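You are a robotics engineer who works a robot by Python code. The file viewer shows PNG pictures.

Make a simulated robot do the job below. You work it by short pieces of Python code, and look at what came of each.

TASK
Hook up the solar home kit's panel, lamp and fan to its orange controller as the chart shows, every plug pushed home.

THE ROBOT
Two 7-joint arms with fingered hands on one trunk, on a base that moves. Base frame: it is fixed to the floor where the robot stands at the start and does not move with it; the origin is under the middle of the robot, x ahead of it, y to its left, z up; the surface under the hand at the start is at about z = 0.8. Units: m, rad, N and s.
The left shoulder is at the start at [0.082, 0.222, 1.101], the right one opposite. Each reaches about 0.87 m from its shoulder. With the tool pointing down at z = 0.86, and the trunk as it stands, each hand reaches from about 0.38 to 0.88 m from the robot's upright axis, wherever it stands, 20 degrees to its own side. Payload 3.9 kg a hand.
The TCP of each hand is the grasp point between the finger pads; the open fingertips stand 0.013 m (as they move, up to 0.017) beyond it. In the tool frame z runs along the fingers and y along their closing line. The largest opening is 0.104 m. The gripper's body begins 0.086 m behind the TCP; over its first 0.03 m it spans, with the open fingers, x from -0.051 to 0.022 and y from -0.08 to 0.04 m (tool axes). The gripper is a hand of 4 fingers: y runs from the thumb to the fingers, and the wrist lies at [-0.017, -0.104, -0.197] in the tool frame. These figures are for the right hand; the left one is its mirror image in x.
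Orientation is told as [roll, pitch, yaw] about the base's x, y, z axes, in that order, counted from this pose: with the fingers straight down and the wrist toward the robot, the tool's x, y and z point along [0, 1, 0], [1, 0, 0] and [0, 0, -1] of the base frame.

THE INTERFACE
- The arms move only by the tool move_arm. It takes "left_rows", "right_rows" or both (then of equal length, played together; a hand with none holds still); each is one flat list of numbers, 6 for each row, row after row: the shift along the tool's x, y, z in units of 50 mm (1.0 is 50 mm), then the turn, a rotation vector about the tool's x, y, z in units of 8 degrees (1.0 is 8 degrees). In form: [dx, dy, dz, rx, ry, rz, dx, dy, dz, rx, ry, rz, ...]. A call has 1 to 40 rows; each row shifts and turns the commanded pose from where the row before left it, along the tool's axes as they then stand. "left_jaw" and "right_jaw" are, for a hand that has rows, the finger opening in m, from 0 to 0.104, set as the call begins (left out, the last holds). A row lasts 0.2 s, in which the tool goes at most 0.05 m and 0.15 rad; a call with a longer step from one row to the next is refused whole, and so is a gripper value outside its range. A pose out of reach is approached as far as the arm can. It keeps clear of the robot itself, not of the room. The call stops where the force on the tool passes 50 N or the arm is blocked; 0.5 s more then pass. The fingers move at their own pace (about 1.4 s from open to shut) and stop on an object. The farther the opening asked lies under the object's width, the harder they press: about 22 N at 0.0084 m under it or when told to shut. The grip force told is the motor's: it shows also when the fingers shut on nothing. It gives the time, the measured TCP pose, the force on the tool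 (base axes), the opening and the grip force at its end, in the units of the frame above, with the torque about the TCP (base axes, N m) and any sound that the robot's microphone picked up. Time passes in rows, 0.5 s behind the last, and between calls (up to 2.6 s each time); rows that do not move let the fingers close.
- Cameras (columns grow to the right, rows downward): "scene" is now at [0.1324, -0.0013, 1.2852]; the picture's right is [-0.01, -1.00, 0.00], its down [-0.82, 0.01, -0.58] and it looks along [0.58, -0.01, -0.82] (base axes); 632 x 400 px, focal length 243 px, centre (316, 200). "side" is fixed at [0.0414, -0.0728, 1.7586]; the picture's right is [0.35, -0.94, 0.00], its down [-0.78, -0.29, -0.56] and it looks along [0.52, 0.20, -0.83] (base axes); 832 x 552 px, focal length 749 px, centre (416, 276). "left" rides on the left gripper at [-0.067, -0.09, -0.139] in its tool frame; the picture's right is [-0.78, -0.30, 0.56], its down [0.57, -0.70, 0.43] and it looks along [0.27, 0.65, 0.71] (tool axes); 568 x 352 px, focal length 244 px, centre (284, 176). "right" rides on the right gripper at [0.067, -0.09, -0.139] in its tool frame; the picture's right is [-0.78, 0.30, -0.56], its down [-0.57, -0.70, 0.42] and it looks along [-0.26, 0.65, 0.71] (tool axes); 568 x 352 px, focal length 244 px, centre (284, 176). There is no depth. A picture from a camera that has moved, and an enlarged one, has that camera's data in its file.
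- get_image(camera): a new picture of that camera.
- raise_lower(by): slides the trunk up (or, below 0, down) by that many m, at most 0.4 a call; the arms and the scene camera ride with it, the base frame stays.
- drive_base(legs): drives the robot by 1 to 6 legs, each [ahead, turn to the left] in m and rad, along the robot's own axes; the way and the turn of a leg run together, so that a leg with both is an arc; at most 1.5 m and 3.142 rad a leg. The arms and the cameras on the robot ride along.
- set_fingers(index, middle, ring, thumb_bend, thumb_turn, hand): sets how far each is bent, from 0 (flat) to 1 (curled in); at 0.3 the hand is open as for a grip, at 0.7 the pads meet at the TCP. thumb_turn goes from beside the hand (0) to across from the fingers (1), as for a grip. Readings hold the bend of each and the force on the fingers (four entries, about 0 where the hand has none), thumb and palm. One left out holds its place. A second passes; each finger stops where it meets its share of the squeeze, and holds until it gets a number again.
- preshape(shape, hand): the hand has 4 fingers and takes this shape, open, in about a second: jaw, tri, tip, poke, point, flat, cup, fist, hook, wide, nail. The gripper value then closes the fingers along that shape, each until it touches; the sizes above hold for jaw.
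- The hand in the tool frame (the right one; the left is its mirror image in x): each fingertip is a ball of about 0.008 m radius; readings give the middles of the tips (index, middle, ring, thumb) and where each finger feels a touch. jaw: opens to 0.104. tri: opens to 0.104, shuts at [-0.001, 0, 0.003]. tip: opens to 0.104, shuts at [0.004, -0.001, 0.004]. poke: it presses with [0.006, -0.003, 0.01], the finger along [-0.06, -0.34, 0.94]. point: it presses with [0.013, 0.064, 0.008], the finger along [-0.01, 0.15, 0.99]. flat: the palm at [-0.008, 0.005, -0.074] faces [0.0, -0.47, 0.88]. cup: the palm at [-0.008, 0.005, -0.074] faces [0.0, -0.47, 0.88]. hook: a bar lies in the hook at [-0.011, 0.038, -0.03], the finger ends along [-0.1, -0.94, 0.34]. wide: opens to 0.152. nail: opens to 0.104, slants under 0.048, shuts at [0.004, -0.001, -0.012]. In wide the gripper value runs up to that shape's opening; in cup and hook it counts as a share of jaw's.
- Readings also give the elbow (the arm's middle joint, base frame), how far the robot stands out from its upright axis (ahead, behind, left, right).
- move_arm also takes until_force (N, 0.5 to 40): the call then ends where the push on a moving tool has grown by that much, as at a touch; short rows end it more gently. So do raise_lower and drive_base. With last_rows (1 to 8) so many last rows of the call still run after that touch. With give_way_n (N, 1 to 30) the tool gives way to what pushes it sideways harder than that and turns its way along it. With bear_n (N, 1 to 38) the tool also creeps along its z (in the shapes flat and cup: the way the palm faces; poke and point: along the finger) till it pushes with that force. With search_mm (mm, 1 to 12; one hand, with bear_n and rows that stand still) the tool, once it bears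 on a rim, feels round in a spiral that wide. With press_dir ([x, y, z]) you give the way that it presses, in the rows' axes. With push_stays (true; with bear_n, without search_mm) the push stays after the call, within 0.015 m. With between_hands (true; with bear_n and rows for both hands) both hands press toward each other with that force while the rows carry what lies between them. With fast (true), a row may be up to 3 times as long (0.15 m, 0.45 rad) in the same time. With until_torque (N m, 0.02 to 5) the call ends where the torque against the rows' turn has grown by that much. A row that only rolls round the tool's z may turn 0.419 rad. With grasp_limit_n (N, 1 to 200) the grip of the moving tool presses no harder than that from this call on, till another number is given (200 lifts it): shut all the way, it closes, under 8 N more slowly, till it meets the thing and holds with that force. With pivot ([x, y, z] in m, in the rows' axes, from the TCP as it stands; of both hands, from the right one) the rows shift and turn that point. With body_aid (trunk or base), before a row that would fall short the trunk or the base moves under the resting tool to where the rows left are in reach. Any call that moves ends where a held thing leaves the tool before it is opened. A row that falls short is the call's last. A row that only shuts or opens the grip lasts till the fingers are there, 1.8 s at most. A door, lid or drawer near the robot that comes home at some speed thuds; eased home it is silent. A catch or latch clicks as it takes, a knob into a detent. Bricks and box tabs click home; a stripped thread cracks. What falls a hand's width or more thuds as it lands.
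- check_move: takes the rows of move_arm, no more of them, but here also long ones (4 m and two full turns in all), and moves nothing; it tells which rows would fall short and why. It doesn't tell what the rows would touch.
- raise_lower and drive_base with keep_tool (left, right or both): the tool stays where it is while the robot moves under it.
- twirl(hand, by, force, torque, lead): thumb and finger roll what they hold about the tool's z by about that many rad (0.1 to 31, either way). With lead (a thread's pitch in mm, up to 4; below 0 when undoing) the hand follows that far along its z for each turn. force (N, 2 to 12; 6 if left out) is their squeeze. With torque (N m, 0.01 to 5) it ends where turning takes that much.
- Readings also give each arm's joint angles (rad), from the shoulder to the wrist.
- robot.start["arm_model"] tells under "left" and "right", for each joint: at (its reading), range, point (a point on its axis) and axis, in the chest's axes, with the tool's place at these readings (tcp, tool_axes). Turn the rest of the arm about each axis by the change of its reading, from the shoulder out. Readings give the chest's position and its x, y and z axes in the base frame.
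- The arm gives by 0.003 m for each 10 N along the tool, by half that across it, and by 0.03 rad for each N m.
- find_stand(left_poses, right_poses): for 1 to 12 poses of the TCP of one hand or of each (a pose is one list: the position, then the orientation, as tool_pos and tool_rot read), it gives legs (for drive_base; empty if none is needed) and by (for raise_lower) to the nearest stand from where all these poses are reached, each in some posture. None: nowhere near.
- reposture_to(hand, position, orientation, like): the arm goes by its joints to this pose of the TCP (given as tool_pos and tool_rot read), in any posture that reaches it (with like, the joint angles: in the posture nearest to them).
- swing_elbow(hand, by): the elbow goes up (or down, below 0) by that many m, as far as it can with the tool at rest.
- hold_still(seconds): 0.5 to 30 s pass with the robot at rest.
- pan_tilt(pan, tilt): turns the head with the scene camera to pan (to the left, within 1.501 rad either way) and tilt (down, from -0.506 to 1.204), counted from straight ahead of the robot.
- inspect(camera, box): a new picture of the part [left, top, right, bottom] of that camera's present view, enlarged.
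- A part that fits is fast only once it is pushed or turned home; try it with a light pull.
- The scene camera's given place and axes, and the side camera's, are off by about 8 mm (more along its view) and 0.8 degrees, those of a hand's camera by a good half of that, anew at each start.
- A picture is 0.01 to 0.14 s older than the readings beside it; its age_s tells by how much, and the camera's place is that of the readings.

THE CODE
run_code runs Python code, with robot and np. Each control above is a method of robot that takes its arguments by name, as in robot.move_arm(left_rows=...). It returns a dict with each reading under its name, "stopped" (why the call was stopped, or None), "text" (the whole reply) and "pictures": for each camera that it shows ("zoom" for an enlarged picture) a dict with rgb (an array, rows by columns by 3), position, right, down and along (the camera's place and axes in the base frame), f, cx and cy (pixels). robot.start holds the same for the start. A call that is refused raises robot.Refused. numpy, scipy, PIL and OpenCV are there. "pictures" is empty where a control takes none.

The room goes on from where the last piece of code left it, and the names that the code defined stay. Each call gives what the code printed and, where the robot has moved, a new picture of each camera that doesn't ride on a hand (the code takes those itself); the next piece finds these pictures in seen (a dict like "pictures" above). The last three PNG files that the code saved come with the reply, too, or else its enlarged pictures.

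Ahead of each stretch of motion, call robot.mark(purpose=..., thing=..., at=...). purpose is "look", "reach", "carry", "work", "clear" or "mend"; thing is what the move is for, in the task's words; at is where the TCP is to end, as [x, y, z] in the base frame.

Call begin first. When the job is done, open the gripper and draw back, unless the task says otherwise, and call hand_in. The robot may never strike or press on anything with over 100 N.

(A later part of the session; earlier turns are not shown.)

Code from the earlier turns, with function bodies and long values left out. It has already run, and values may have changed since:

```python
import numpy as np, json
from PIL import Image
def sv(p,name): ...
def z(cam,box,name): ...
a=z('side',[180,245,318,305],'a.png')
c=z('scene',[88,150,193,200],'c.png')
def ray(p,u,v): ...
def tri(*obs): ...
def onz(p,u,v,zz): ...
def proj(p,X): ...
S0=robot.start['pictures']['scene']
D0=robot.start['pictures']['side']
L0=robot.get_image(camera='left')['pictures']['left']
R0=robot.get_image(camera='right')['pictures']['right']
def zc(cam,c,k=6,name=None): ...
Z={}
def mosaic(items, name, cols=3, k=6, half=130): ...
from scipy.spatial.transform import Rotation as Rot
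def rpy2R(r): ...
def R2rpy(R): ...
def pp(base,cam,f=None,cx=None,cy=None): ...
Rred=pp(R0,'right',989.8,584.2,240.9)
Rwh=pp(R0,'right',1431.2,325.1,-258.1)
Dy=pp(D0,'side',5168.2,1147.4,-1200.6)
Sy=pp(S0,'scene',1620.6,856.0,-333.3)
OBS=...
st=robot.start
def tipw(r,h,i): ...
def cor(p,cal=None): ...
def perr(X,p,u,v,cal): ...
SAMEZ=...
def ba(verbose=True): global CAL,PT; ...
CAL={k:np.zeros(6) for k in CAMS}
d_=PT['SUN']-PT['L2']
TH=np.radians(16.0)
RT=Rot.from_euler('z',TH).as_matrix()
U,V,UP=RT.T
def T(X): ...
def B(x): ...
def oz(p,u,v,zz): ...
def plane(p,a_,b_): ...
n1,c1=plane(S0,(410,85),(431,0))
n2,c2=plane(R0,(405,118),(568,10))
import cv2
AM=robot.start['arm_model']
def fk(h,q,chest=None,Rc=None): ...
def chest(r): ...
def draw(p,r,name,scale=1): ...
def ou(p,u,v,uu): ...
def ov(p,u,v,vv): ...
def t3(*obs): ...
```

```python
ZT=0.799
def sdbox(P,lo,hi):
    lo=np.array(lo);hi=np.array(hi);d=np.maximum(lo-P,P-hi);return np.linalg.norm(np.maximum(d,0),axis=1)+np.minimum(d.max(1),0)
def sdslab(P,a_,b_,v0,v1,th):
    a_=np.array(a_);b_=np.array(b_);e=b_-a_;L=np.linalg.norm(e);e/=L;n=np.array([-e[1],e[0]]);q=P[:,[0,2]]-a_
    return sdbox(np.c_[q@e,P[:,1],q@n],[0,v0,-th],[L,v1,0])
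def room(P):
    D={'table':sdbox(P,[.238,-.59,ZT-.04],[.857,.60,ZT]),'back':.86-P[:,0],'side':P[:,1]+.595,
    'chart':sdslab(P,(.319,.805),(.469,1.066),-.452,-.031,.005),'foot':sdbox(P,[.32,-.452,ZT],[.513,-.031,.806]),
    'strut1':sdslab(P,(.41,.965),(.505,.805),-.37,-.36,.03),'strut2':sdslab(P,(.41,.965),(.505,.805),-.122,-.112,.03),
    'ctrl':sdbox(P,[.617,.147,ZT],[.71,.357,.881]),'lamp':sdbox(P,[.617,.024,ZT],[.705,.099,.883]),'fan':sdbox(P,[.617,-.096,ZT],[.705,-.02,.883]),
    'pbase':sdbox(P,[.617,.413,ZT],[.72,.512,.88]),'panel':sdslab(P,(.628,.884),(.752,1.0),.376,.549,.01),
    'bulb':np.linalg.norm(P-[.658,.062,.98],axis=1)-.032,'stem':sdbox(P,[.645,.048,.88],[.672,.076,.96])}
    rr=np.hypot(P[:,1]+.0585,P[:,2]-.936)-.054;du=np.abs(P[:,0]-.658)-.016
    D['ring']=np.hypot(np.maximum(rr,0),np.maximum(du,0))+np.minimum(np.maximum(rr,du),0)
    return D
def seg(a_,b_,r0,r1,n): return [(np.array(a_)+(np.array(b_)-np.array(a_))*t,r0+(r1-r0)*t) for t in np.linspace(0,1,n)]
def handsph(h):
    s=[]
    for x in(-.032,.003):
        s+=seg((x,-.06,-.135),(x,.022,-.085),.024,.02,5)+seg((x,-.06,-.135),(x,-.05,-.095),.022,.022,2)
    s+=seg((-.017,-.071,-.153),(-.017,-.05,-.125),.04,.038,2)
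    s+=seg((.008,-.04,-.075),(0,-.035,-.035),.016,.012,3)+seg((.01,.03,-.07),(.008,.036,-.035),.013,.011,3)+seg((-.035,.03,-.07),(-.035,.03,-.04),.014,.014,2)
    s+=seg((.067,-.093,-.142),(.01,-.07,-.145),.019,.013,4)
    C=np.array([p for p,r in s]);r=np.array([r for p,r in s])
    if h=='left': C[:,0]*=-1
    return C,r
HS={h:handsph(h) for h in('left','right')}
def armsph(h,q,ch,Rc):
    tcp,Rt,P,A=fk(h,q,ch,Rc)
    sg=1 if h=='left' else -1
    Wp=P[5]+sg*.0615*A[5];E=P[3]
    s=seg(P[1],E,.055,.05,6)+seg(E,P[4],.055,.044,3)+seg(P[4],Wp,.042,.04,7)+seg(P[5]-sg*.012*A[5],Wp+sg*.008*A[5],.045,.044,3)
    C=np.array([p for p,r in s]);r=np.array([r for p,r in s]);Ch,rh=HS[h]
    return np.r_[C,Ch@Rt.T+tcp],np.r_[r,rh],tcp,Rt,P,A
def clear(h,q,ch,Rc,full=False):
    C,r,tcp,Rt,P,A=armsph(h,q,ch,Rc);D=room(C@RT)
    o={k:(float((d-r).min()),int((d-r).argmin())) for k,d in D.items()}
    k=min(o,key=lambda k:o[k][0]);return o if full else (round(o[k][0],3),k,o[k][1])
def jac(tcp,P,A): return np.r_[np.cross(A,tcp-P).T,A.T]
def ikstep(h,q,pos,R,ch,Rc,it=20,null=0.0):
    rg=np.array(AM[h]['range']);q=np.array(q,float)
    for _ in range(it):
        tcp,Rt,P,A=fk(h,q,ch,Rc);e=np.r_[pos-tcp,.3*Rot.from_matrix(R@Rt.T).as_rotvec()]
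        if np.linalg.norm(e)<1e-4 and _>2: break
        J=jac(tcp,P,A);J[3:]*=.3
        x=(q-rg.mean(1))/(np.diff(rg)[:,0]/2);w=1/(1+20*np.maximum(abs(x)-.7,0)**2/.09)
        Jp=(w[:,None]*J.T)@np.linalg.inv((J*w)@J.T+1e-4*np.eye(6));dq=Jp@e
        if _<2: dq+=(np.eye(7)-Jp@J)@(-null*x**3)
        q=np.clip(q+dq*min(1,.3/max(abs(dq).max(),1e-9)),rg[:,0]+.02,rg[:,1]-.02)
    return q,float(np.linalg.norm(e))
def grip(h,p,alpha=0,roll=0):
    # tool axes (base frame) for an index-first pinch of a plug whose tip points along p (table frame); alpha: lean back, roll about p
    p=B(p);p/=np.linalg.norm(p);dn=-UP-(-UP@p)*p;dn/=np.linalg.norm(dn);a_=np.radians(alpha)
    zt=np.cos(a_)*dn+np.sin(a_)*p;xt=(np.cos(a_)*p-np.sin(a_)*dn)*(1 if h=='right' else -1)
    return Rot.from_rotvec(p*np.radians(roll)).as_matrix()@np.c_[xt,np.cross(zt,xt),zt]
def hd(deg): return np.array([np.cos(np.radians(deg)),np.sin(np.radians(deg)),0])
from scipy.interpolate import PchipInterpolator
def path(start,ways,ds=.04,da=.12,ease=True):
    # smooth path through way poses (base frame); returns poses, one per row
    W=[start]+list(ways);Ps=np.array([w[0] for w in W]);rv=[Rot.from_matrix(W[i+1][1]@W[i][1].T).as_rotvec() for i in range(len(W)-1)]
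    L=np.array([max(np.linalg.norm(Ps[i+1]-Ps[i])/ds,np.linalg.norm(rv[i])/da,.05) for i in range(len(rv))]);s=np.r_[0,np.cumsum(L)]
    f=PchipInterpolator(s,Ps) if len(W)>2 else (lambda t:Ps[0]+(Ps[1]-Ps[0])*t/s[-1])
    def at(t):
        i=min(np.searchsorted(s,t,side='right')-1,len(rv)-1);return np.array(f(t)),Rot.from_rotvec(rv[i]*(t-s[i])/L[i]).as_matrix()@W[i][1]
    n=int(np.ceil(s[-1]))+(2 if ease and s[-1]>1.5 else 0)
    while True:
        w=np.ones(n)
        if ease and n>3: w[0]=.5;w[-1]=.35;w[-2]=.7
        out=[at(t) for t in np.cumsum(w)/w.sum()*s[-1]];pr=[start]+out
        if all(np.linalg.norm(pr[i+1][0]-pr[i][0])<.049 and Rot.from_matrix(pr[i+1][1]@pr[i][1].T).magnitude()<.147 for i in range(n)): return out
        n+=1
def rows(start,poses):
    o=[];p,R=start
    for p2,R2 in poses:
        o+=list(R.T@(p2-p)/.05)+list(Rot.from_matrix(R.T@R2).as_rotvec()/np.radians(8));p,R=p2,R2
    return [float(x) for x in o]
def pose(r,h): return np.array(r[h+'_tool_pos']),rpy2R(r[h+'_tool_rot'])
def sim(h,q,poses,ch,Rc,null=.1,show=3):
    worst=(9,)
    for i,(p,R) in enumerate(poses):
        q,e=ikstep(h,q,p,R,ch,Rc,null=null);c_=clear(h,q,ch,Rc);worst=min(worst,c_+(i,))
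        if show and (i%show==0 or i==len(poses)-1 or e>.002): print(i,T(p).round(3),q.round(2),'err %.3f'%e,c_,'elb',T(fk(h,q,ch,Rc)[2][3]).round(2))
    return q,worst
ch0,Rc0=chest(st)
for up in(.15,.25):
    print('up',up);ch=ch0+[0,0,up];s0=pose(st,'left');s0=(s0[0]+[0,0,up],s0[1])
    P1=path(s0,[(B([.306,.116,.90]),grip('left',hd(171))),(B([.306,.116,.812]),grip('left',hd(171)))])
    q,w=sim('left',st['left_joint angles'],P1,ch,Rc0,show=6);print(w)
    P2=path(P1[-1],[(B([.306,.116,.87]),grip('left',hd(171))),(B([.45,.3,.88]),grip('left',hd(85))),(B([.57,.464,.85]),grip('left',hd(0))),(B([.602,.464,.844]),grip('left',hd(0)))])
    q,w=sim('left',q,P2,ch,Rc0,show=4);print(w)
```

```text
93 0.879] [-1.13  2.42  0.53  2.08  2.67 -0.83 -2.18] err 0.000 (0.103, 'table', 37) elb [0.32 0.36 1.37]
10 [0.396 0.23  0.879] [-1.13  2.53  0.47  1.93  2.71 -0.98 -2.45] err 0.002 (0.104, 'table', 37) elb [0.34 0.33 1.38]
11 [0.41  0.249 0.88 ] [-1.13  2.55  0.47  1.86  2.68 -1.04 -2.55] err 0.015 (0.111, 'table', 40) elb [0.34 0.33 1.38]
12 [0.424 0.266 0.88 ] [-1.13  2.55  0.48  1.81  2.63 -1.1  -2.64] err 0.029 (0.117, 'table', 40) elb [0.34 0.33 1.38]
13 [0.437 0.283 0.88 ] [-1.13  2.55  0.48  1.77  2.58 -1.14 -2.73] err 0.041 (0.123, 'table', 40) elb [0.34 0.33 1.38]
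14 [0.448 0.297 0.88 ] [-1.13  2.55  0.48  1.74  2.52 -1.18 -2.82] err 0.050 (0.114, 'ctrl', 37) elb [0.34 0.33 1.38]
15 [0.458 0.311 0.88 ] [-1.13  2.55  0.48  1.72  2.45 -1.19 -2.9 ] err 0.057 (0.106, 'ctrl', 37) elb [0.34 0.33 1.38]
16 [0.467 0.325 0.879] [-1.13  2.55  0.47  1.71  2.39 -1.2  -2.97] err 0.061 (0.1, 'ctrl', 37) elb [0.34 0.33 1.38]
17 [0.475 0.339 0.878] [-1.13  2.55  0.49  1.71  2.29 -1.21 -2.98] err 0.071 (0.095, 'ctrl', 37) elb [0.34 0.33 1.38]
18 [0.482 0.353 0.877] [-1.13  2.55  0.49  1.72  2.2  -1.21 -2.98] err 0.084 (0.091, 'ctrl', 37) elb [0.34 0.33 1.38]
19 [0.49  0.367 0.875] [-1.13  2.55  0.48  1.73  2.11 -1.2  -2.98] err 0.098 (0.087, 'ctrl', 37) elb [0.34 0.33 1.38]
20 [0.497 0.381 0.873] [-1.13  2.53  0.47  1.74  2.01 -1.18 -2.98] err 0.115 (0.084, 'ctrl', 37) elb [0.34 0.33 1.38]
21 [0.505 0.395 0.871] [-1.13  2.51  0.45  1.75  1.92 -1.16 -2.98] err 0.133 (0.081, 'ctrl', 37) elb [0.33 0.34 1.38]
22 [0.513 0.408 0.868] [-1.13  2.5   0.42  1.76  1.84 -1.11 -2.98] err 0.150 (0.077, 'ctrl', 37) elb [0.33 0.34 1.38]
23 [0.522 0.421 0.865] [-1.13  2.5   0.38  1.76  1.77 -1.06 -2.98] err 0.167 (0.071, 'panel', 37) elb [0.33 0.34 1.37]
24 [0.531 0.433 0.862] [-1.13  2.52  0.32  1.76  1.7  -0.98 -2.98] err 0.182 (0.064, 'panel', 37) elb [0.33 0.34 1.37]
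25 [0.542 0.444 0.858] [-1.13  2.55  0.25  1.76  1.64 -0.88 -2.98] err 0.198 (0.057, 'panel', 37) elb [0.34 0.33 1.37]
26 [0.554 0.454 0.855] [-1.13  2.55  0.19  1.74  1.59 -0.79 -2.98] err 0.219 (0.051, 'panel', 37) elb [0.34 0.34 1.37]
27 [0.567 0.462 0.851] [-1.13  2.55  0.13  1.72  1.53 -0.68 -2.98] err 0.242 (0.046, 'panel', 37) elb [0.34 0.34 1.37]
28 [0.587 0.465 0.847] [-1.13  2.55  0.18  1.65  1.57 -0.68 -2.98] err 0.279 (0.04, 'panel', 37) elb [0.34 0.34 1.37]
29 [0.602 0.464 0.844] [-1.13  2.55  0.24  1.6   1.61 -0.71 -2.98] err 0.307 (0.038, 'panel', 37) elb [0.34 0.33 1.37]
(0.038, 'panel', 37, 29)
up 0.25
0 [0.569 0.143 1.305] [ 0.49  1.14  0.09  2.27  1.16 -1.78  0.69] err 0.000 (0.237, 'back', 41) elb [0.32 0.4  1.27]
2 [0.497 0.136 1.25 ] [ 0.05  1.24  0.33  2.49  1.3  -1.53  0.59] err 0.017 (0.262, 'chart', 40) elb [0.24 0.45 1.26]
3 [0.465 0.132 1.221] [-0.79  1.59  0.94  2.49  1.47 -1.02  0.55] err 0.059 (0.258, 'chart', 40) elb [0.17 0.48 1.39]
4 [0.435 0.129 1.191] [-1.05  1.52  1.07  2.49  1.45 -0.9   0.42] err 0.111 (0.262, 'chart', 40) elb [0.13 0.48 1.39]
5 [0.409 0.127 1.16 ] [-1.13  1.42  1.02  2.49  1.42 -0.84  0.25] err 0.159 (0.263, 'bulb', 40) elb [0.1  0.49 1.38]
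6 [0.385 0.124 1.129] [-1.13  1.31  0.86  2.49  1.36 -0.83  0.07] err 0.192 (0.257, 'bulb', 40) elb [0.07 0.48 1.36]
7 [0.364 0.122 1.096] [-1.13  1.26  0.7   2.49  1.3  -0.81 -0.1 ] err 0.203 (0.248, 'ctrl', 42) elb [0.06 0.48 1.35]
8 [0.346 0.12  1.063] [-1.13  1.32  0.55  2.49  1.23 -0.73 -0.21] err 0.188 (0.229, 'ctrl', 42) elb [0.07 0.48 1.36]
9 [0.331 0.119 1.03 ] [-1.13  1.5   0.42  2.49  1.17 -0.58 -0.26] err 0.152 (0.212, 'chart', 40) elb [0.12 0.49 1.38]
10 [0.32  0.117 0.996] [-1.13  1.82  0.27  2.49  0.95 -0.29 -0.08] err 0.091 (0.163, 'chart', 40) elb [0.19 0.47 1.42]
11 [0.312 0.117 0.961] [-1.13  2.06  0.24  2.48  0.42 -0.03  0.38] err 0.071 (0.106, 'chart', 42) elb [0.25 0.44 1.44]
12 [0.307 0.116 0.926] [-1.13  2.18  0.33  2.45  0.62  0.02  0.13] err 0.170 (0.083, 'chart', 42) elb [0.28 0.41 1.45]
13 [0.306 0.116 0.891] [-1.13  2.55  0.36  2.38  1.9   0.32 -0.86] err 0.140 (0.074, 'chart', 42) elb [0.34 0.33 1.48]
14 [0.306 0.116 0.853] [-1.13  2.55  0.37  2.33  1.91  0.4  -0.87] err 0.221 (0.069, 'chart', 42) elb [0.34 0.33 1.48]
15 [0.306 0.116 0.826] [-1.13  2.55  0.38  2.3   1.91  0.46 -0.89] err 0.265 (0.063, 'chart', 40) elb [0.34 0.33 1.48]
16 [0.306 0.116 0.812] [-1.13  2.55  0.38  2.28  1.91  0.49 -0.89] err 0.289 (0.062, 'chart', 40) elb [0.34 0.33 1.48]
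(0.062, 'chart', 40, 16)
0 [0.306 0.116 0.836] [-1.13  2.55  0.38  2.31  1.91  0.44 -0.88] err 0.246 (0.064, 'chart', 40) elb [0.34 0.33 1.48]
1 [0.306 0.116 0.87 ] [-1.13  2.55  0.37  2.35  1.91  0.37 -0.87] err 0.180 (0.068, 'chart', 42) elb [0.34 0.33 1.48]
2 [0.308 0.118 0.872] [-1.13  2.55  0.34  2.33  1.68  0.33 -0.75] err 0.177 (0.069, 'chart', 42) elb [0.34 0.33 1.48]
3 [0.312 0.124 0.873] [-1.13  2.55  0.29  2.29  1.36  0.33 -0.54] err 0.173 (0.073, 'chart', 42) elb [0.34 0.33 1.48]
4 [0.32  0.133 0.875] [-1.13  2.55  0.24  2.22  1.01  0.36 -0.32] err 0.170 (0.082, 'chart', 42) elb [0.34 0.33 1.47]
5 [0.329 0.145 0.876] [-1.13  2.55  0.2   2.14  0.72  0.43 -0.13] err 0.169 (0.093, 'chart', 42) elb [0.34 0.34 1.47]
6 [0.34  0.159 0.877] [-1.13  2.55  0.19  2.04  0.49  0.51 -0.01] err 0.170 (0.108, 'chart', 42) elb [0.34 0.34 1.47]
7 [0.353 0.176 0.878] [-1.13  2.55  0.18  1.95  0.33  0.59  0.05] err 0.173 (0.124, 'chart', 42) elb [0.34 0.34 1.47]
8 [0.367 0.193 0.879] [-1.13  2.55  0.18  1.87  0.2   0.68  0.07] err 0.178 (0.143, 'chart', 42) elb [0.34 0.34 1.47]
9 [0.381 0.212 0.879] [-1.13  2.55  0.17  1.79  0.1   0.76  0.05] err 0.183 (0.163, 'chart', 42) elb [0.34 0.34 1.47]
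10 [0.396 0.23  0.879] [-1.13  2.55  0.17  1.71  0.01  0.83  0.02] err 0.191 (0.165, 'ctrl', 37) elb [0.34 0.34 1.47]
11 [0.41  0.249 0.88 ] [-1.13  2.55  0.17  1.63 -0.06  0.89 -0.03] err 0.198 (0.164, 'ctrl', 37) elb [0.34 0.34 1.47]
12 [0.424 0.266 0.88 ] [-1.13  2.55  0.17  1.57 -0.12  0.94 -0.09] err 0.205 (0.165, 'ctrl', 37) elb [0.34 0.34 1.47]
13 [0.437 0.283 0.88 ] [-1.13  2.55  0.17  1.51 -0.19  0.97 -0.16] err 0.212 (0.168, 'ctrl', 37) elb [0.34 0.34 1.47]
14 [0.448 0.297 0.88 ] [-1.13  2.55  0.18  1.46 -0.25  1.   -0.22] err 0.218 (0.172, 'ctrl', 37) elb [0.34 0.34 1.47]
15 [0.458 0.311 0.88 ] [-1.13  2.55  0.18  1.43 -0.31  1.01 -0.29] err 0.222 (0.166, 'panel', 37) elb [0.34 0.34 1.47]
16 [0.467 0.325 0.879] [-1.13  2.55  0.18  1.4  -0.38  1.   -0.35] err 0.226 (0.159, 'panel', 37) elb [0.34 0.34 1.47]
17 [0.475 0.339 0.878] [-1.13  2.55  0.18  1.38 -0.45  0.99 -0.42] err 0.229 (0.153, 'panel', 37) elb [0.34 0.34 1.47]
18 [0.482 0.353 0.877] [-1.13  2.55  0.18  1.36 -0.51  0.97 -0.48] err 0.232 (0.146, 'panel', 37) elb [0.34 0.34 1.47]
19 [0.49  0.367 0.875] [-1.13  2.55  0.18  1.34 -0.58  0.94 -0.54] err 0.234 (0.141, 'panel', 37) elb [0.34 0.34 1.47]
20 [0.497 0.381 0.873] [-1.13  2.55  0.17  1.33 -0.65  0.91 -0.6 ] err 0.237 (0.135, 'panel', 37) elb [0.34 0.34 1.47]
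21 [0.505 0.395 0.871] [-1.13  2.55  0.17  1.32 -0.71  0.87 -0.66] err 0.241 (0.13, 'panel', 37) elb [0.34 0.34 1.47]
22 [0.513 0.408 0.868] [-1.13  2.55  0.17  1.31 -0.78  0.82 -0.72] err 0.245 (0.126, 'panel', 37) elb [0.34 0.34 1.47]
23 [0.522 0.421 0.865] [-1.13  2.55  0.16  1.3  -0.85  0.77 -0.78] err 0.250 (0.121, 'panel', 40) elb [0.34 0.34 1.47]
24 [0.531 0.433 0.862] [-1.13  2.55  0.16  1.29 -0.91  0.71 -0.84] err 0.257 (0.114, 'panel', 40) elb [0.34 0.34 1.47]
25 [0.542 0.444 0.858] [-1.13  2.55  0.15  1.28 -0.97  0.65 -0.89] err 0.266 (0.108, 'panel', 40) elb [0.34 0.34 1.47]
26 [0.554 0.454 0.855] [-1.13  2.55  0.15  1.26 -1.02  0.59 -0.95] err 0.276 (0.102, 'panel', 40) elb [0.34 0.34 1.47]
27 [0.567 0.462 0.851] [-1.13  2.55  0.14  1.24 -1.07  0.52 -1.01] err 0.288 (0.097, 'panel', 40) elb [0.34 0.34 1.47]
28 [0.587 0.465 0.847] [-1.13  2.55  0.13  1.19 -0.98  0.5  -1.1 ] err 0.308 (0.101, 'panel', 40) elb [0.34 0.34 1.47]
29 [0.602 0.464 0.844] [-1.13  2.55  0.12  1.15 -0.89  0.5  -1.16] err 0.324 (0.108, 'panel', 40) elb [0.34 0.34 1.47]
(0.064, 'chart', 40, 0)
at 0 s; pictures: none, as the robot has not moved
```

```python
def rotb(ax,an):
    K=np.zeros(ax.shape[:-1]+(3,3));K[...,0,1]=-ax[...,2];K[...,0,2]=ax[...,1];K[...,1,0]=ax[...,2];K[...,1,2]=-ax[...,0];K[...,2,0]=-ax[...,1];K[...,2,1]=ax[...,0]
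    return np.eye(3)+np.sin(an)[:,None,None]*K+(1-np.cos(an))[:,None,None]*(K@K)
def fkb(h,Q):
    m=AM[h];N=len(Q);R=np.tile(np.eye(3),(N,1,1));t=np.zeros((N,3));P=np.zeros((N,7,3));A=np.zeros((N,7,3))
    for i in range(7):
        a_=np.array(m['axis'][i]);a_/=np.linalg.norm(a_);p=R@np.array(m['point'][i])+t;ax=R@a_;P[:,i]=p;A[:,i]=ax
        Ri=rotb(ax,Q[:,i]-m['at'][i]);R=Ri@R;t=np.einsum('nij,nj->ni',Ri,t-p)+p
    return R@np.array(m['tcp'])+t,R@np.array(m['tool_axes']).T,P,A
def ikb(h,pos,R,ch,Rc,Q=None,N=150,it=40,seed=0,mg=.03):
    rg=np.array(AM[h]['range']);pos=Rc.T@(pos-ch);R=Rc.T@R
    if Q is None: Q=np.random.default_rng(seed).uniform(rg[:,0]*.85,rg[:,1]*.85,(N,7))
    Q=np.array(Q,float)
    for k in range(it):
        tcp,Rt,P,A=fkb(h,Q);e=np.c_[pos-tcp,.3*Rot.from_matrix(R@Rt.transpose(0,2,1)).as_rotvec()]
        J=np.concatenate([np.cross(A,tcp[:,None]-P),.3*A],2).transpose(0,2,1)
        dq=np.einsum('nji,nj->ni',J,np.linalg.solve(J@J.transpose(0,2,1)+2e-4*np.eye(6),e[...,None])[...,0])
        Q=np.clip(Q+dq*np.minimum(1,.5/np.maximum(abs(dq).max(1),1e-9))[:,None],rg[:,0]+mg,rg[:,1]-mg)
    return Q,np.linalg.norm(e,axis=1)<1e-3
def sphb(h,Q,ch,Rc):
    tcp,Rt,P,A=fkb(h,Q);tcp=tcp@Rc.T+ch;Rt=Rc@Rt;P=P@Rc.T+ch;A=A@Rc.T;sg=1 if h=='left' else -1;Wp=P[:,5]+sg*.0615*A[:,5];E=P[:,3]
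    s=seg(P[:,1],E,.055,.05,6)+seg(E,P[:,4],.055,.044,3)+seg(P[:,4],Wp,.042,.04,7)+seg(P[:,5]-sg*.012*A[:,5],Wp+sg*.008*A[:,5],.045,.044,3)
    C=np.stack([p for p,r in s],1);r=np.array([r for p,r in s]);Ch,rh=HS[h]
    return np.concatenate([C,np.einsum('nij,kj->nki',Rt,Ch)+tcp[:,None]],1),np.r_[r,rh],E
def clearb(h,Q,ch,Rc,arm_only=True):
    C,r,E=sphb(h,Q,ch,Rc)
    if arm_only: C=C[:,:19];r=r[:19]
    D=room(C.reshape(-1,3)@RT);ks=list(D);d=np.stack([(D[k].reshape(len(Q),-1)-r).min(1) for k in ks],1)
    Cl=(C[:,3:]-ch)@Rc;body=(sdbox(Cl.reshape(-1,3),[-.1,-.12,-1.],[.10,.12,.25]).reshape(len(Q),-1)-r[3:]).min(1)
    d=np.c_[d,body];ks.append('self')
    return d.min(1),[ks[i] for i in d.argmin(1)],E@RT
def survey(h,pos,R,ch,Rc,n=6,N=200):
    Q,ok=ikb(h,pos,R,ch,Rc,N=N);Q=Q[ok]
    if not len(Q): print('  none');return Q
    cl,nm,E=clearb(h,Q,ch,Rc)
    for br in(1,-1):
        I=np.where(Q[:,5]*br>0)[0];I=I[np.argsort(E[I,2])]
        for i in (I[np.unique(np.linspace(0,len(I)-1,n).astype(int))] if len(I) else []): print('  ',Q[i].round(2),'cl %.3f'%cl[i],nm[i],'elb',E[i].round(2))
    return Q
for up in(.2,):
    ch=ch0+[0,0,up]
    print('pick');survey('left',B([.306,.116,.812]),grip('left',hd(171)),ch,Rc0)
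    print('mid');survey('left',B([.45,.3,.87]),grip('left',hd(85)),ch,Rc0)
    print('OUT');survey('left',B([.602,.464,.844]),grip('left',hd(0)),ch,Rc0)
    print('SUN');survey('left',B([.602,.293,.844]),grip('left',hd(0)),ch,Rc0)
```

```text
pick
   [-0.55 -0.15  0.31  2.   -2.47  1.72  1.2 ] cl 0.005 self elb [-0.    0.19  1.04]
   [-0.58  0.32  0.06  1.95 -2.13  1.43  1.48] cl 0.100 self elb [0.01 0.31 1.06]
   [-0.4   1.06 -0.42  1.94 -1.66  0.83  1.72] cl 0.124 table elb [0.13 0.45 1.15]
   [ 0.31  1.46 -1.38  1.99 -1.1   0.3   1.53] cl 0.124 table elb [0.26 0.45 1.25]
   [ 0.64  1.48 -1.81  2.04 -0.7   0.15  1.18] cl 0.127 table elb [0.29 0.44 1.27]
   [ 0.8   1.48 -2.04  2.17  0.03  0.    0.46] cl 0.147 table elb [0.3  0.43 1.28]
   [-0.57 -0.18  0.02  2.22  0.55 -1.75 -1.63] cl -0.011 self elb [-0.01  0.17  1.04]
   [-0.6   0.32 -0.15  2.26  0.85 -1.44 -1.32] cl 0.096 self elb [0.   0.31 1.06]
   [-0.29  1.26 -0.68  2.31  1.15 -0.65 -0.86] cl 0.141 self elb [0.17 0.46 1.19]
   [ 0.53  1.51 -1.66  2.31  0.88 -0.21 -0.39] cl 0.142 self elb [0.28 0.44 1.27]
   [ 1.35  1.26 -2.32  2.09 -2.83 -0.07 -2.57] cl 0.161 table elb [0.38 0.36 1.32]
   [ 1.4   1.2  -2.42  2.01 -2.4  -0.16 -2.97] cl 0.163 table elb [0.39 0.35 1.32]
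mid
   [ 0.78 -0.36  1.43  1.82  1.8   1.98 -1.14] cl 0.047 self elb [0.28 0.05 1.09]
   [ 0.12  1.03 -0.29  1.41 -1.93  1.98  0.25] cl 0.124 panel elb [0.25 0.41 1.15]
   [ 1.32 -0.27  2.08  1.81  1.43  1.56 -1.16] cl 0.089 self elb [0.35 0.01 1.2 ]
   [ 1.56 -0.08  2.38  1.79  1.18  1.32 -1.09] cl 0.112 self elb [0.39 0.03 1.27]
   [ 1.66  0.08  2.54  1.77  1.01  1.18 -1.02] cl 0.124 self elb [0.41 0.06 1.31]
   [ 1.52  1.27 -2.54  1.47 -0.79  1.15  0.08] cl 0.135 panel elb [0.38 0.35 1.35]
   [ 0.77 -0.33  1.32  1.44 -1.18 -1.98  2.39] cl 0.052 self elb [0.29 0.05 1.09]
   [ 0.84 -0.33  1.43  1.44 -1.26 -1.92  2.37] cl 0.057 self elb [0.3  0.05 1.1 ]
   [ 0.08  1.05 -0.36  1.79  1.37 -1.98 -2.5 ] cl 0.145 ctrl elb [0.24 0.42 1.15]
   [ 0.17  1.2  -0.54  1.8   1.52 -1.84 -2.48] cl 0.145 ctrl elb [0.26 0.43 1.19]
   [ 1.42 -0.16  2.31  1.42 -1.87 -1.45  2.37] cl 0.101 chart elb [0.37 0.03 1.22]
   [ 1.37  1.39 -2.1   1.79  2.06 -1.24 -2.62] cl 0.146 ctrl elb [0.36 0.38 1.34]
OUT
   [ 0.32  0.19  0.88  1.41  2.48  1.42 -2.11] cl 0.092 panel elb [0.26 0.23 1.04]
   [ 0.58 -0.01  1.28  1.46  2.17  1.2  -2.32] cl 0.082 self elb [0.3  0.16 1.06]
   [ 0.23  1.13 -0.36  1.16 -2.57  1.43 -1.32] cl 0.098 panel elb [0.27 0.42 1.18]
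   [ 0.57  1.33 -1.05  1.12 -2.18  1.24 -1.14] cl 0.099 panel elb [0.31 0.42 1.24]
   [ 1.02  1.35 -1.79  1.1  -1.86  1.05 -1.05] cl 0.100 panel elb [0.35 0.39 1.29]
   [ 1.39  1.19 -2.51  1.08 -1.45  0.81 -1.03] cl 0.100 panel elb [0.39 0.34 1.32]
   [ 0.29  0.27  0.49  1.17 -0.53 -1.44  1.44] cl 0.076 ctrl elb [0.26 0.24 1.04]
   [ 0.45  0.1   0.84  1.13 -0.85 -1.3   1.28] cl 0.076 ctrl elb [0.29 0.19 1.05]
   [ 0.64  0.01  1.19  1.11 -1.13 -1.15  1.18] cl 0.075 panel elb [0.32 0.15 1.07]
   [ 0.92 -0.02  1.69  1.09 -1.53 -0.91  1.12] cl 0.072 panel elb [0.36 0.12 1.12]
   [ 1.2   0.08  2.22  1.11 -2.05 -0.65  1.2 ] cl 0.075 panel elb [0.4  0.11 1.18]
   [ 1.42  1.23 -2.54  1.48  1.33 -0.83  2.62] cl 0.095 panel elb [0.38 0.35 1.33]
SUN
   [ 0.24  0.1   0.44  1.55  2.49  1.7  -1.79] cl 0.070 bulb elb [0.24 0.2  1.03]
   [ 0.21  0.39  0.18  1.48  2.83  1.8  -1.57] cl 0.071 bulb elb [0.25 0.28 1.04]
   [ 0.43  0.97 -0.58  1.34 -2.62  1.7  -1.04] cl 0.075 bulb elb [0.31 0.37 1.15]
   [ 0.91  1.16 -1.4   1.28 -2.11  1.44 -0.8 ] cl 0.078 bulb elb [0.37 0.36 1.25]
   [ 1.63 -0.07  2.53  1.59  0.86  0.49 -1.92] cl 0.069 bulb elb [0.39 0.03 1.28]
   [ 1.55  0.92 -2.54  1.24 -1.42  0.97 -0.71] cl 0.079 bulb elb [0.43 0.26 1.33]
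   [ 0.26  0.11  0.17  1.32 -0.57 -1.68  1.69] cl 0.034 bulb elb [0.24 0.19 1.03]
   [ 0.22  0.34 -0.1   1.37 -0.25 -1.78  1.88] cl 0.045 bulb elb [0.25 0.25 1.04]
   [ 0.49 -0.24  0.76  1.26 -1.1  -1.41  1.47] cl 0.023 bulb elb [0.26 0.09 1.05]
   [ 0.3   0.82 -0.61  1.51  0.39 -1.78  2.3 ] cl 0.073 bulb elb [0.28 0.35 1.11]
   [ 1.31 -0.33  2.16  1.27 -2.08 -0.78  1.48] cl 0.023 bulb elb [0.34 0.   1.19]
   [ 1.58  0.94 -2.54  1.64  1.46 -0.98  2.87] cl 0.079 bulb elb [0.42 0.27 1.34]
at 0 s; pictures: none, as the robot has not moved
```

```python
def stand(u_,v_,hdg,up): return B([u_,v_,1.0975+up]),Rot.from_euler('z',TH+np.radians(hdg)).as_matrix()
def best(h,pos,R,ch,Rc,N=60,br=0):
    Q,ok=ikb(h,pos,R,ch,Rc,N=N,it=30,mg=.1)
    if br: ok&=Q[:,5]*br>0
    Q=Q[ok]
    if not len(Q): return -1,None,None,None
    cl,nm,E=clearb(h,Q,ch,Rc);i=cl.argmax();return round(float(cl[i]),3),nm[i],Q[i].round(2),E[i].round(2)
def handcl(h,pos,R):
    C,r=HS[h];D=room((C@R.T+pos)@RT);o={k:round(float((d-r).min()),3) for k,d in D.items()};return sorted(o.items(),key=lambda x:x[1])[:3]
import time;t0=time.time()
pC=B([.629,-.509,.808]);pA=B([.62,-.469,.809])
print(handcl('right',pC,grip('right',hd(5))),handcl('right',pA,grip('right',hd(5))))
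res=[]
for u_ in(.06,):
  for v_ in(-.33,-.2,-.1,0):
    for hg in(-15,0,20,40,60,80):
      o=[]
      for up in(.15,.27,.38):
        ch,Rc=stand(u_,v_,hg,up);b_=best('right',pC,grip('right',hd(5)),ch,Rc,N=40);o.append(b_[:2])
      print(u_,v_,hg,o)
print(time.time()-t0)
```

```text
[('table', 0.032), ('side', 0.039), ('foot', 0.104)] [('table', 0.033), ('side', 0.079), ('foot', 0.086)]
0.06 -0.33 -15 [(-0.026, 'side'), (-1, None), (-1, None)]
0.06 -0.33 0 [(-0.018, 'chart'), (-0.018, 'side'), (-1, None)]
0.06 -0.33 20 [(-0.02, 'chart'), (0.036, 'side'), (0.033, 'side')]
0.06 -0.33 40 [(-0.002, 'side'), (0.064, 'side'), (0.09, 'chart')]
0.06 -0.33 60 [(0.033, 'side'), (0.088, 'chart'), (0.089, 'chart')]
0.06 -0.33 80 [(0.089, 'chart'), (0.089, 'chart'), (0.09, 'chart')]
0.06 -0.2 -15 [(-0.013, 'side'), (0.032, 'chart'), (-1, None)]
0.06 -0.2 0 [(0.003, 'chart'), (0.043, 'chart'), (-1, None)]
0.06 -0.2 20 [(-0.003, 'chart'), (0.046, 'side'), (0.086, 'chart')]
0.06 -0.2 40 [(0.05, 'side'), (0.089, 'chart'), (0.091, 'chart')]
0.06 -0.2 60 [(0.09, 'chart'), (0.089, 'chart'), (0.091, 'chart')]
0.06 -0.2 80 [(0.091, 'side'), (0.094, 'chart'), (0.095, 'chart')]
0.06 -0.1 -15 [(0.021, 'chart'), (0.022, 'chart'), (-1, None)]
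0.06 -0.1 0 [(0.005, 'chart'), (0.046, 'chart'), (-1, None)]
0.06 -0.1 20 [(0.067, 'side'), (0.092, 'chart'), (0.058, 'chart')]
0.06 -0.1 40 [(0.092, 'chart'), (0.092, 'chart'), (0.094, 'chart')]
0.06 -0.1 60 [(0.093, 'chart'), (0.093, 'chart'), (0.086, 'chart')]
0.06 -0.1 80 [(0.089, 'chart'), (0.087, 'chart'), (-1, None)]
0.06 0 -15 [(0.016, 'chart'), (-1, None), (-1, None)]
0.06 0 0 [(0.002, 'chart'), (0.038, 'chart'), (-1, None)]
0.06 0 20 [(0.075, 'chart'), (0.014, 'chart'), (-1, None)]
0.06 0 40 [(0.085, 'chart'), (0.09, 'chart'), (-1, None)]
0.06 0 60 [(0.073, 'chart'), (0.077, 'chart'), (-1, None)]
0.06 0 80 [(0.086, 'chart'), (0.014, 'chart'), (-1, None)]
4.568438291549683
at 0 s; pictures: none, as the robot has not moved
```

```python
for up in(.2,):
    ch=ch0+[0,0,up];s0=pose(st,'left')
    q=st['left_joint angles']
    for k in np.linspace(0,up,8): q,e=ikstep('left',q,*s0,ch0+[0,0,k],Rc0,null=.05)
    print(q,e)
    P1=path(s0,[(B([.42,.13,.94]),grip('left',hd(200))),(B([.308,.116,.86]),grip('left',hd(171)))])
    q,w=sim('left',q,P1,ch,Rc0,show=3,null=.05);print(w)
    P2=path(P1[-1],[(B([.42,.28,.88]),grip('left',hd(260))),(B([.56,.464,.85]),grip('left',hd(0))),(B([.602,.464,.844]),grip('left',hd(0)))])
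    q,w=sim('left',q,P2,ch,Rc0,show=4,null=.05);print(w)
```

```text
[ 0.1082  1.0041 -0.1386  2.255   0.7006 -1.4002  0.6739] 1.4553397719642674e-07
0 [0.58  0.145 1.062] [ 0.07  1.01 -0.12  2.27  0.72 -1.36  0.63] err 0.000 (0.097, 'bulb', 40) elb [0.24 0.41 1.14]
3 [0.527 0.141 1.02 ] [-0.16  1.03 -0.05  2.37  0.85 -1.18  0.3 ] err 0.000 (0.097, 'bulb', 40) elb [0.19 0.43 1.14]
6 [0.469 0.135 0.976] [-0.35  1.04 -0.04  2.42  1.   -1.04 -0.08] err 0.000 (0.117, 'bulb', 42) elb [0.15 0.45 1.15]
9 [0.405 0.128 0.929] [-0.47  1.07 -0.1   2.44  1.13 -0.96 -0.46] err 0.000 (0.112, 'chart', 40) elb [0.12 0.45 1.17]
12 [0.334 0.12  0.878] [-0.52  1.08 -0.25  2.44  1.17 -0.94 -0.81] err 0.000 (0.102, 'table', 37) elb [0.11 0.46 1.17]
14 [0.308 0.116 0.86 ] [-0.53  1.07 -0.32  2.43  1.16 -0.95 -0.93] err 0.000 (0.084, 'table', 37) elb [0.11 0.45 1.17]
(0.084, 'table', 37, 14)
0 [0.312 0.122 0.862] [-0.57  1.06 -0.28  2.43  1.15 -0.94 -0.9 ] err 0.000 (0.086, 'table', 37) elb [0.1  0.45 1.17]
4 [0.344 0.171 0.871] [-0.79  0.93 -0.07  2.44  1.   -0.82 -0.62] err 0.000 (0.095, 'table', 37) elb [0.03 0.45 1.18]
8 [0.378 0.22  0.877] [-0.85  0.66  0.04  2.42  0.75 -0.85 -0.32] err 0.000 (0.101, 'table', 37) elb [-0.02  0.4   1.14]
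12 [0.412 0.269 0.88 ] [-0.77  0.38  0.1   2.36  0.43 -0.95 -0.01] err 0.000 (0.104, 'table', 37) elb [-0.03  0.34  1.09]
16 [0.445 0.32  0.878] [-0.62  0.2   0.17  2.25  0.11 -1.06  0.33] err 0.000 (0.102, 'table', 37) elb [-0.01  0.28  1.05]
20 [0.475 0.375 0.872] [-0.41  0.11  0.27  2.07 -0.16 -1.2   0.67] err 0.000 (0.096, 'table', 37) elb [0.05 0.25 1.02]
24 [0.511 0.425 0.862] [-0.16  0.11  0.39  1.8  -0.38 -1.35  1.02] err 0.000 (0.074, 'pbase', 40) elb [0.12 0.24 1.01]
28 [0.561 0.464 0.85 ] [ 0.16  0.21  0.5   1.37 -0.53 -1.49  1.39] err 0.000 (0.037, 'pbase', 40) elb [0.22 0.24 1.03]
30 [0.602 0.464 0.844] [ 0.29  0.27  0.49  1.17 -0.53 -1.44  1.44] err 0.000 (-0.004, 'pbase', 40) elb [0.26 0.24 1.04]
(-0.004, 'pbase', 40, 30)
at 0 s; pictures: none, as the robot has not moved
```

```python
LAST=st
def rep(r,h):
    global LAST;LAST=r
    print('t',r['time_s'],'stop:',r['stopped'],'| T',T(r[h+'_tool_pos']),'rot',r[h+'_tool_rot'],'F',T(r[h+'_contact_force']).round(1),'M',r[h+'_moment'],'open',r[h+'_opening'],'grip',r[h+'_gripper_force'])
    print('  q',r[h+'_joint angles'],'elb',T(r[h+'_elbow']).round(3),'chest z',r['chest position'][2],'clear',clear(h,r[h+'_joint angles'],*chest(r)))
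    print('  tips',r[h+'_fingertips'],'ff',r[h+'_finger forces'],'bend',r[h+'_bend'])
    ex=[l for l in r['text'].split('\n') if not l.startswith(('left_','right_','time_s','trunk','robot x','stands','chest','head'))]
    if ex: print('  ',ex)
robot.mark(purpose='reach',thing="yellow cable's plug for the panel",at=[float(x) for x in B([.308,.116,.86])])
r=robot.raise_lower(by=.25,keep_tool='left');rep(r,'left')
r=robot.preshape(shape='nail',hand='left');rep(r,'left');print(r['text'])
```

```text
t 4.2 stop: None | T [0.5881 0.1451 1.0666] rot [0.001, 0.002, 0.001] F [0.1 1.4 0.8] M [-0.02, -0.04, 0.0] open 0.1036 grip 0.0
  q [0.04, 0.838, -0.168, 2.197, 0.541, -1.358, 0.581] elb [0.23  0.386 1.15 ] chest z 1.347 clear (0.101, 'bulb', 40)
  tips [[-0.0117, 0.0594, 0.0037], [0.0109, 0.06, 0.0035], [0.0349, 0.0594, -0.0007], [-0.0007, -0.0602, 0.0003]] ff [0.0, 0.0, 0.1, 0.0, 0.0, 0.0] bend [0.3, 0.3, 0.3, 0.3, 0.98]
t 5.1 stop: None | T [0.5891 0.1454 1.0665] rot [0.001, 0.0, 0.003] F [-0.5 -0.3  0.7] M [-0.03, -0.01, 0.04] open 0.0984 grip 0.1
  q [0.042, 0.84, -0.166, 2.197, 0.541, -1.36, 0.581] elb [0.225 0.384 1.148] chest z 1.3469 clear (0.102, 'bulb', 40)
  tips [[-0.0121, 0.0576, 0.0035], [0.0106, -0.0032, -0.0419], [0.0301, -0.0074, -0.0487], [-0.0007, -0.0602, 0.0003]] ff [0.1, 0.0, 0.0, 0.0, 0.1, 0.1] bend [0.32, 0.9, 0.92, 0.3, 0.98]
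time_s: 5.1
left_tool_pos: [0.5262, 0.3021, 1.0665]
left_tool_rot: [0.001, 0.0, 0.003]
left_contact_force: [-0.4, -0.4, 0.7]
left_moment: [-0.03, -0.01, 0.04]
left_opening: 0.0984
left_gripper_force: 0.1
left_shape: nail
left_bend: [0.32, 0.9, 0.92, 0.3, 0.98]
left_finger forces: [0.1, 0.0, 0.0, 0.0, 0.1, 0.1]
left_fingertips: [[-0.0121, 0.0576, 0.0035], [0.0106, -0.0032, -0.0419], [0.0301, -0.0074, -0.0487], [-0.0007, -0.0602, 0.0003]]
left_joint angles: [0.042, 0.84, -0.166, 2.197, 0.541, -1.36, 0.581]
left_elbow: [0.1099, 0.4313, 1.1482]
right_tool_pos: [0.5983, -0.157, 1.377]
right_tool_rot: [0.001, 0.001, -0.001]
right_contact_force: [-1.0, 0.1, -0.8]
right_moment: [-0.01, -0.01, 0.0]
right_opening: 0.1036
right_gripper_force: 0.1
right_shape: jaw
right_bend: [0.3, 0.3, 0.3, 0.3, 0.98]
right_finger forces: [0.0, 0.0, 0.1, 0.0, 0.0, 0.1]
right_fingertips: [[0.012, 0.0596, 0.0034], [-0.0115, 0.0601, 0.0039], [-0.0355, 0.06, -0.0004], [-0.0002, -0.0602, 0.0015]]
right_joint angles: [1.417, 1.114, -0.693, 1.555, -1.895, 1.642, -2.482]
right_elbow: [0.3026, -0.4087, 1.4137]
trunk travel left (down, up): [-0.8, 0.14]
robot x, y, heading: [-0.0032, 0.0, -0.003]
stands out: [0.675, 0.235, 0.515, 0.486]
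chest position: [-0.0007, 0.0004, 1.3469]
chest axes: [[1.0, 0.0, -0.0002], [0.0, 1.0, 0.0], [0.0002, 0.0, 1.0]]
head pan, tilt: [-0.014, 0.956]
at 5 s; pictures: scene, side
```

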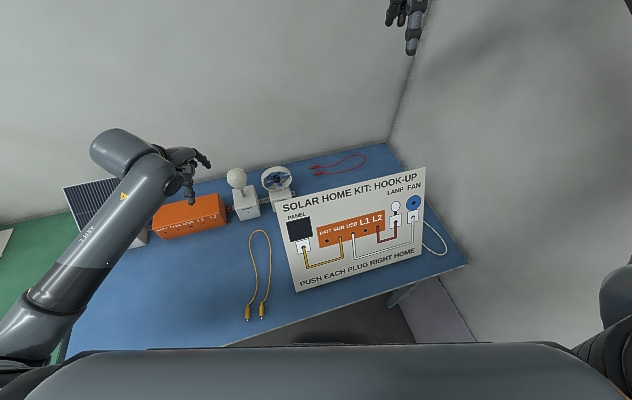

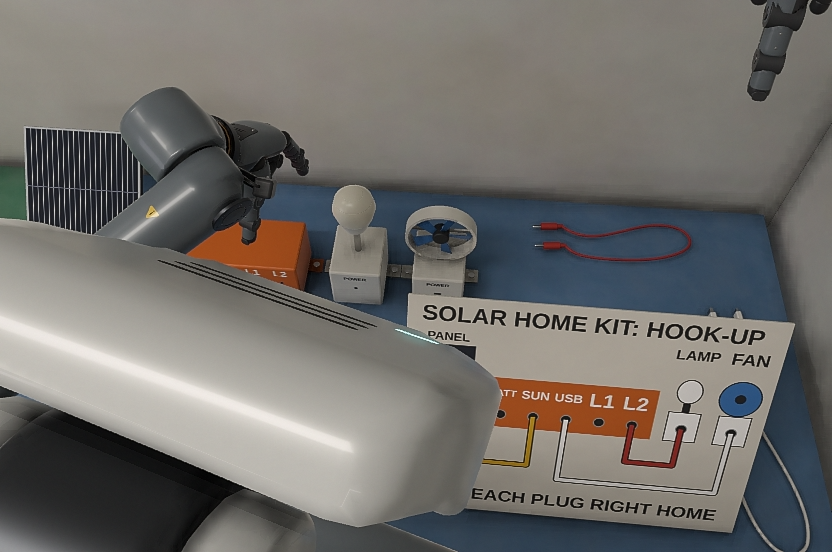

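```python
from scipy import ndimage as ndi
def look(cam,X,k=6,name=None):
    p=robot.get_image(camera=cam)['pictures'][cam];p['cam']=cam
    return zc(cam,proj(cor(p),X),k,name)
def blob(p,X,rad=None):
    q=cor(p);c0=proj(q,X);rad=rad or int(max(14,.009*p['f']/np.linalg.norm(X-q['position'])))
    g=np.asarray(p['rgb']).astype(float).max(2);x0,y0=int(c0[0])-rad,int(c0[1])-rad
    if x0<0 or y0<0: return None
    w=g[y0:y0+2*rad,x0:x0+2*rad];th=(w.min()*.6+np.median(w)*.4);lab,n=ndi.label(w<th)
    cs=[(np.hypot(*(np.array(ndi.center_of_mass(lab==i+1))-rad)),i+1) for i in range(n) if (lab==i+1).sum()>5]
    if not cs: return None
    i=min(cs)[1];m=ndi.center_of_mass(lab==i);return x0+m[1]+.5,y0+m[0]+.5,c0
def mosX(items,name,cols=4,half=130,k=6,mark=True):
    ps={};its=[]
    for cam,X in items:
        if cam not in ps: ps[cam]=robot.get_image(camera=cam)['pictures'][cam];ps[cam]['cam']=cam
        its.append((cam,proj(cor(ps[cam]),X)))
    out=mosaic(its,name,cols,k,half)
    for q,(cam,X) in zip(out,items): print(cam,'pred',proj(cor(q),X).round(1),end='; ')
    print();return out
for n in('SUN','USB','L1','L2','LAMP','FAN'):
    p=look('scene',PT[n]);print(n,blob(p,PT[n]))
M1=mosX([('scene',PT[n]) for n in('chTL','chTR','sc_ctrl','sc_lampR','y1end','r2end','LAMP','USB')],'a.png')
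Y2=look('scene',B([.30,.1,.805]),6,'b.png')
```

```text
SUN (np.float64(318.046875), np.float64(200.796875), array([317.004 , 199.5283]))
USB (np.float64(316.093984962406), np.float64(199.9812030075188), array([315.4524, 198.5938]))
L1 (np.float64(316.0833333333333), np.float64(202.33333333333334), array([314.9976, 201.0307]))
L2 (np.float64(317.5), np.float64(202.18), array([316.3989, 200.7552]))
LAMP (np.float64(315.5769230769231), np.float64(201.92307692307693), array([314.7647, 200.4152]))
FAN (np.float64(325.6025641025641), np.float64(212.42307692307693), array([315.0307, 201.752 ]))
scene pred [129.8 130. ]; scene pred [389.9 129.7]; scene pred [650.6 130.5]; scene pred [909.7 129.9]; scene pred [130.6 389.8]; scene pred [390.1 389.7]; scene pred [649.8 390.4]; scene pred [910.5 389.6];
at 5 s; pictures: a.png, b.png
```

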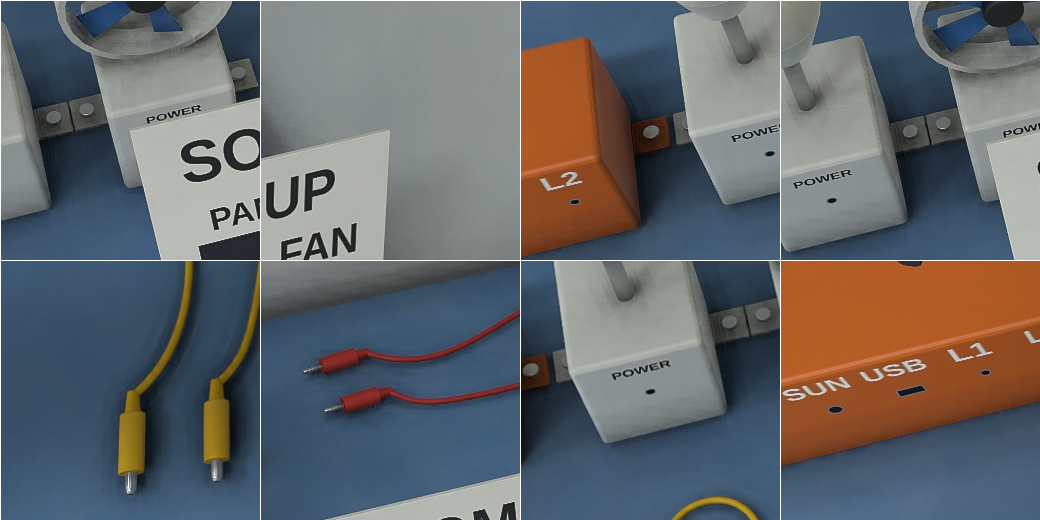

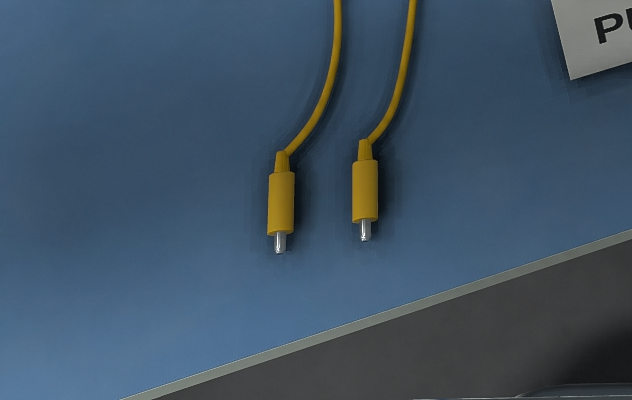

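```python
for n in('SUN','USB','L1','L2','LAMP'):
    p=look('scene',PT[n]);bb=blob(p,PT[n]);p['rgb']=None;OBS[n].append((p,bb[0],bb[1]))
OBS['chTL'].append((M1[0],129.5,130.5));OBS['chTR'].append((M1[1],389.5,131));OBS['sc_ctrl'].append((M1[2],651,131.5));OBS['sc_lampR'].append((M1[3],910,131))
OBS['y1end'].append((Y2,282,153));OBS['y2end'].append((Y2,365,141))
OBS['y1tip']=[(Sy,203,328),(Y2,279,253)];OBS['y2tip']=[(Sy,340,310),(Y2,365,240)];SAMEZ[-1]+=['y1tip','y2tip']
ba(False);print({k:v for k,v in CAL.items()})
for n in('OUT','SUN','USB','L2','LAMP','FAN','sc_ctrl','y1end','y1tip','y2end','y2tip','r1tip'): print(n,T(PT[n]))
zp=.8053
f1=oz(Y2,280,231,zp);e1=oz(Y2,282,174,zp);tp=oz(Y2,279,253,zp);en=oz(Y2,282,152,zp);print(f1,e1,tp,en)
dy=(tp-en)/np.linalg.norm(tp-en);hy=np.degrees(np.arctan2(dy[1],dy[0]));print(hy)
def go(h,ways,jaw=None,ds=.04,da=.12,ease=True,check=True,**kw):
    s0=pose(LAST,h);P=path(s0,ways,ds,da,ease)
    if check:
        q,w=sim(h,LAST[h+'_joint angles'],P,*chest(LAST),null=.05,show=0);print('sim q',q.round(2),'worst',w,'rows',len(P))
    a_={h+'_rows':rows(s0,P)}
    if jaw is not None: a_[h+'_jaw']=jaw
    r=robot.move_arm(**a_,**kw);rep(r,h);return r
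def chk(h,ways,ds=.04,da=.12,show=4):
    s0=pose(LAST,h);P=path(s0,ways,ds,da);q,w=sim(h,LAST[h+'_joint angles'],P,*chest(LAST),null=.05,show=show);print('worst',w,'rows',len(P))
    print(robot.check_move(**{h+'_rows':rows(s0,P)})['text'])
Rg=grip('left',hd(hy),8);pin=f1-dy*.017
W=[(B([.42,.13,.94]),grip('left',hd(200),4)),(B([pin[0],pin[1],.845])-Rg@np.array([-.004,0,0]),Rg)]
chk('left',W)
```

```text
{'scene': array([-0.0038, -0.001 , -0.0248,  0.0033,  0.0012,  0.0035]), 'side': array([-0.0025,  0.0003, -0.0049,  0.0124, -0.0022, -0.001 ]), 'left': array([-0.0049,  0.0042, -0.0046, -0.0047, -0.0073, -0.0002]), 'right': array([ 0.0008, -0.0005,  0.0019, -0.001 , -0.0009, -0.0034])}
OUT [0.6162 0.4625 0.8458]
SUN [0.6156 0.2918 0.8459]
USB [0.6157 0.2516 0.8459]
L2 [0.6159 0.1716 0.8459]
LAMP [0.6163 0.0615 0.8454]
FAN [ 0.6163 -0.0586  0.8445]
sc_ctrl [0.6816 0.1345 0.806 ]
y1end [0.3273 0.1126 0.8059]
y1tip [0.2835 0.1194 0.8059]
y2end [0.321  0.073  0.8059]
y2tip [0.277  0.0802 0.8059]
r1tip [ 0.7847 -0.2025  0.8067]
[0.2927 0.118  0.8053] [0.3176 0.1137 0.8053] [0.2834 0.1197 0.8053] [0.3276 0.1123 0.8053]
170.42454658220868
0 [0.58  0.145 1.061] [ 0.01  0.85 -0.16  2.21  0.57 -1.32  0.54] err 0.000 (0.097, 'bulb', 40) elb [0.22 0.39 1.15]
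4 [0.506 0.139 1.008] [-0.24  0.93 -0.11  2.3   0.84 -1.08  0.1 ] err 0.000 (0.103, 'bulb', 42) elb [0.16 0.43 1.17]
8 [0.425 0.131 0.944] [-0.38  1.01 -0.19  2.3   1.12 -0.94 -0.42] err 0.000 (0.115, 'chart', 40) elb [0.13 0.44 1.2 ]
12 [0.338 0.118 0.867] [-0.33  1.03 -0.44  2.21  1.26 -0.96 -0.87] err 0.000 (0.089, 'table', 42) elb [0.14 0.44 1.19]
14 [0.313 0.115 0.844] [-0.29  1.02 -0.53  2.17  1.27 -0.97 -0.97] err 0.000 (0.066, 'table', 42) elb [0.15 0.44 1.19]
worst (0.066, 'table', 42, 14) rows 15
every row is in reach
left fingertips at the last pose, as now bent (base frame): [[0.263, 0.138, 0.845], [0.285, 0.202, 0.886], [0.304, 0.208, 0.89], [0.262, 0.256, 0.845]]
at 5 s; pictures: scene, side, 084_zoom.png, 086_zoom.png, 088_zoom.png
```

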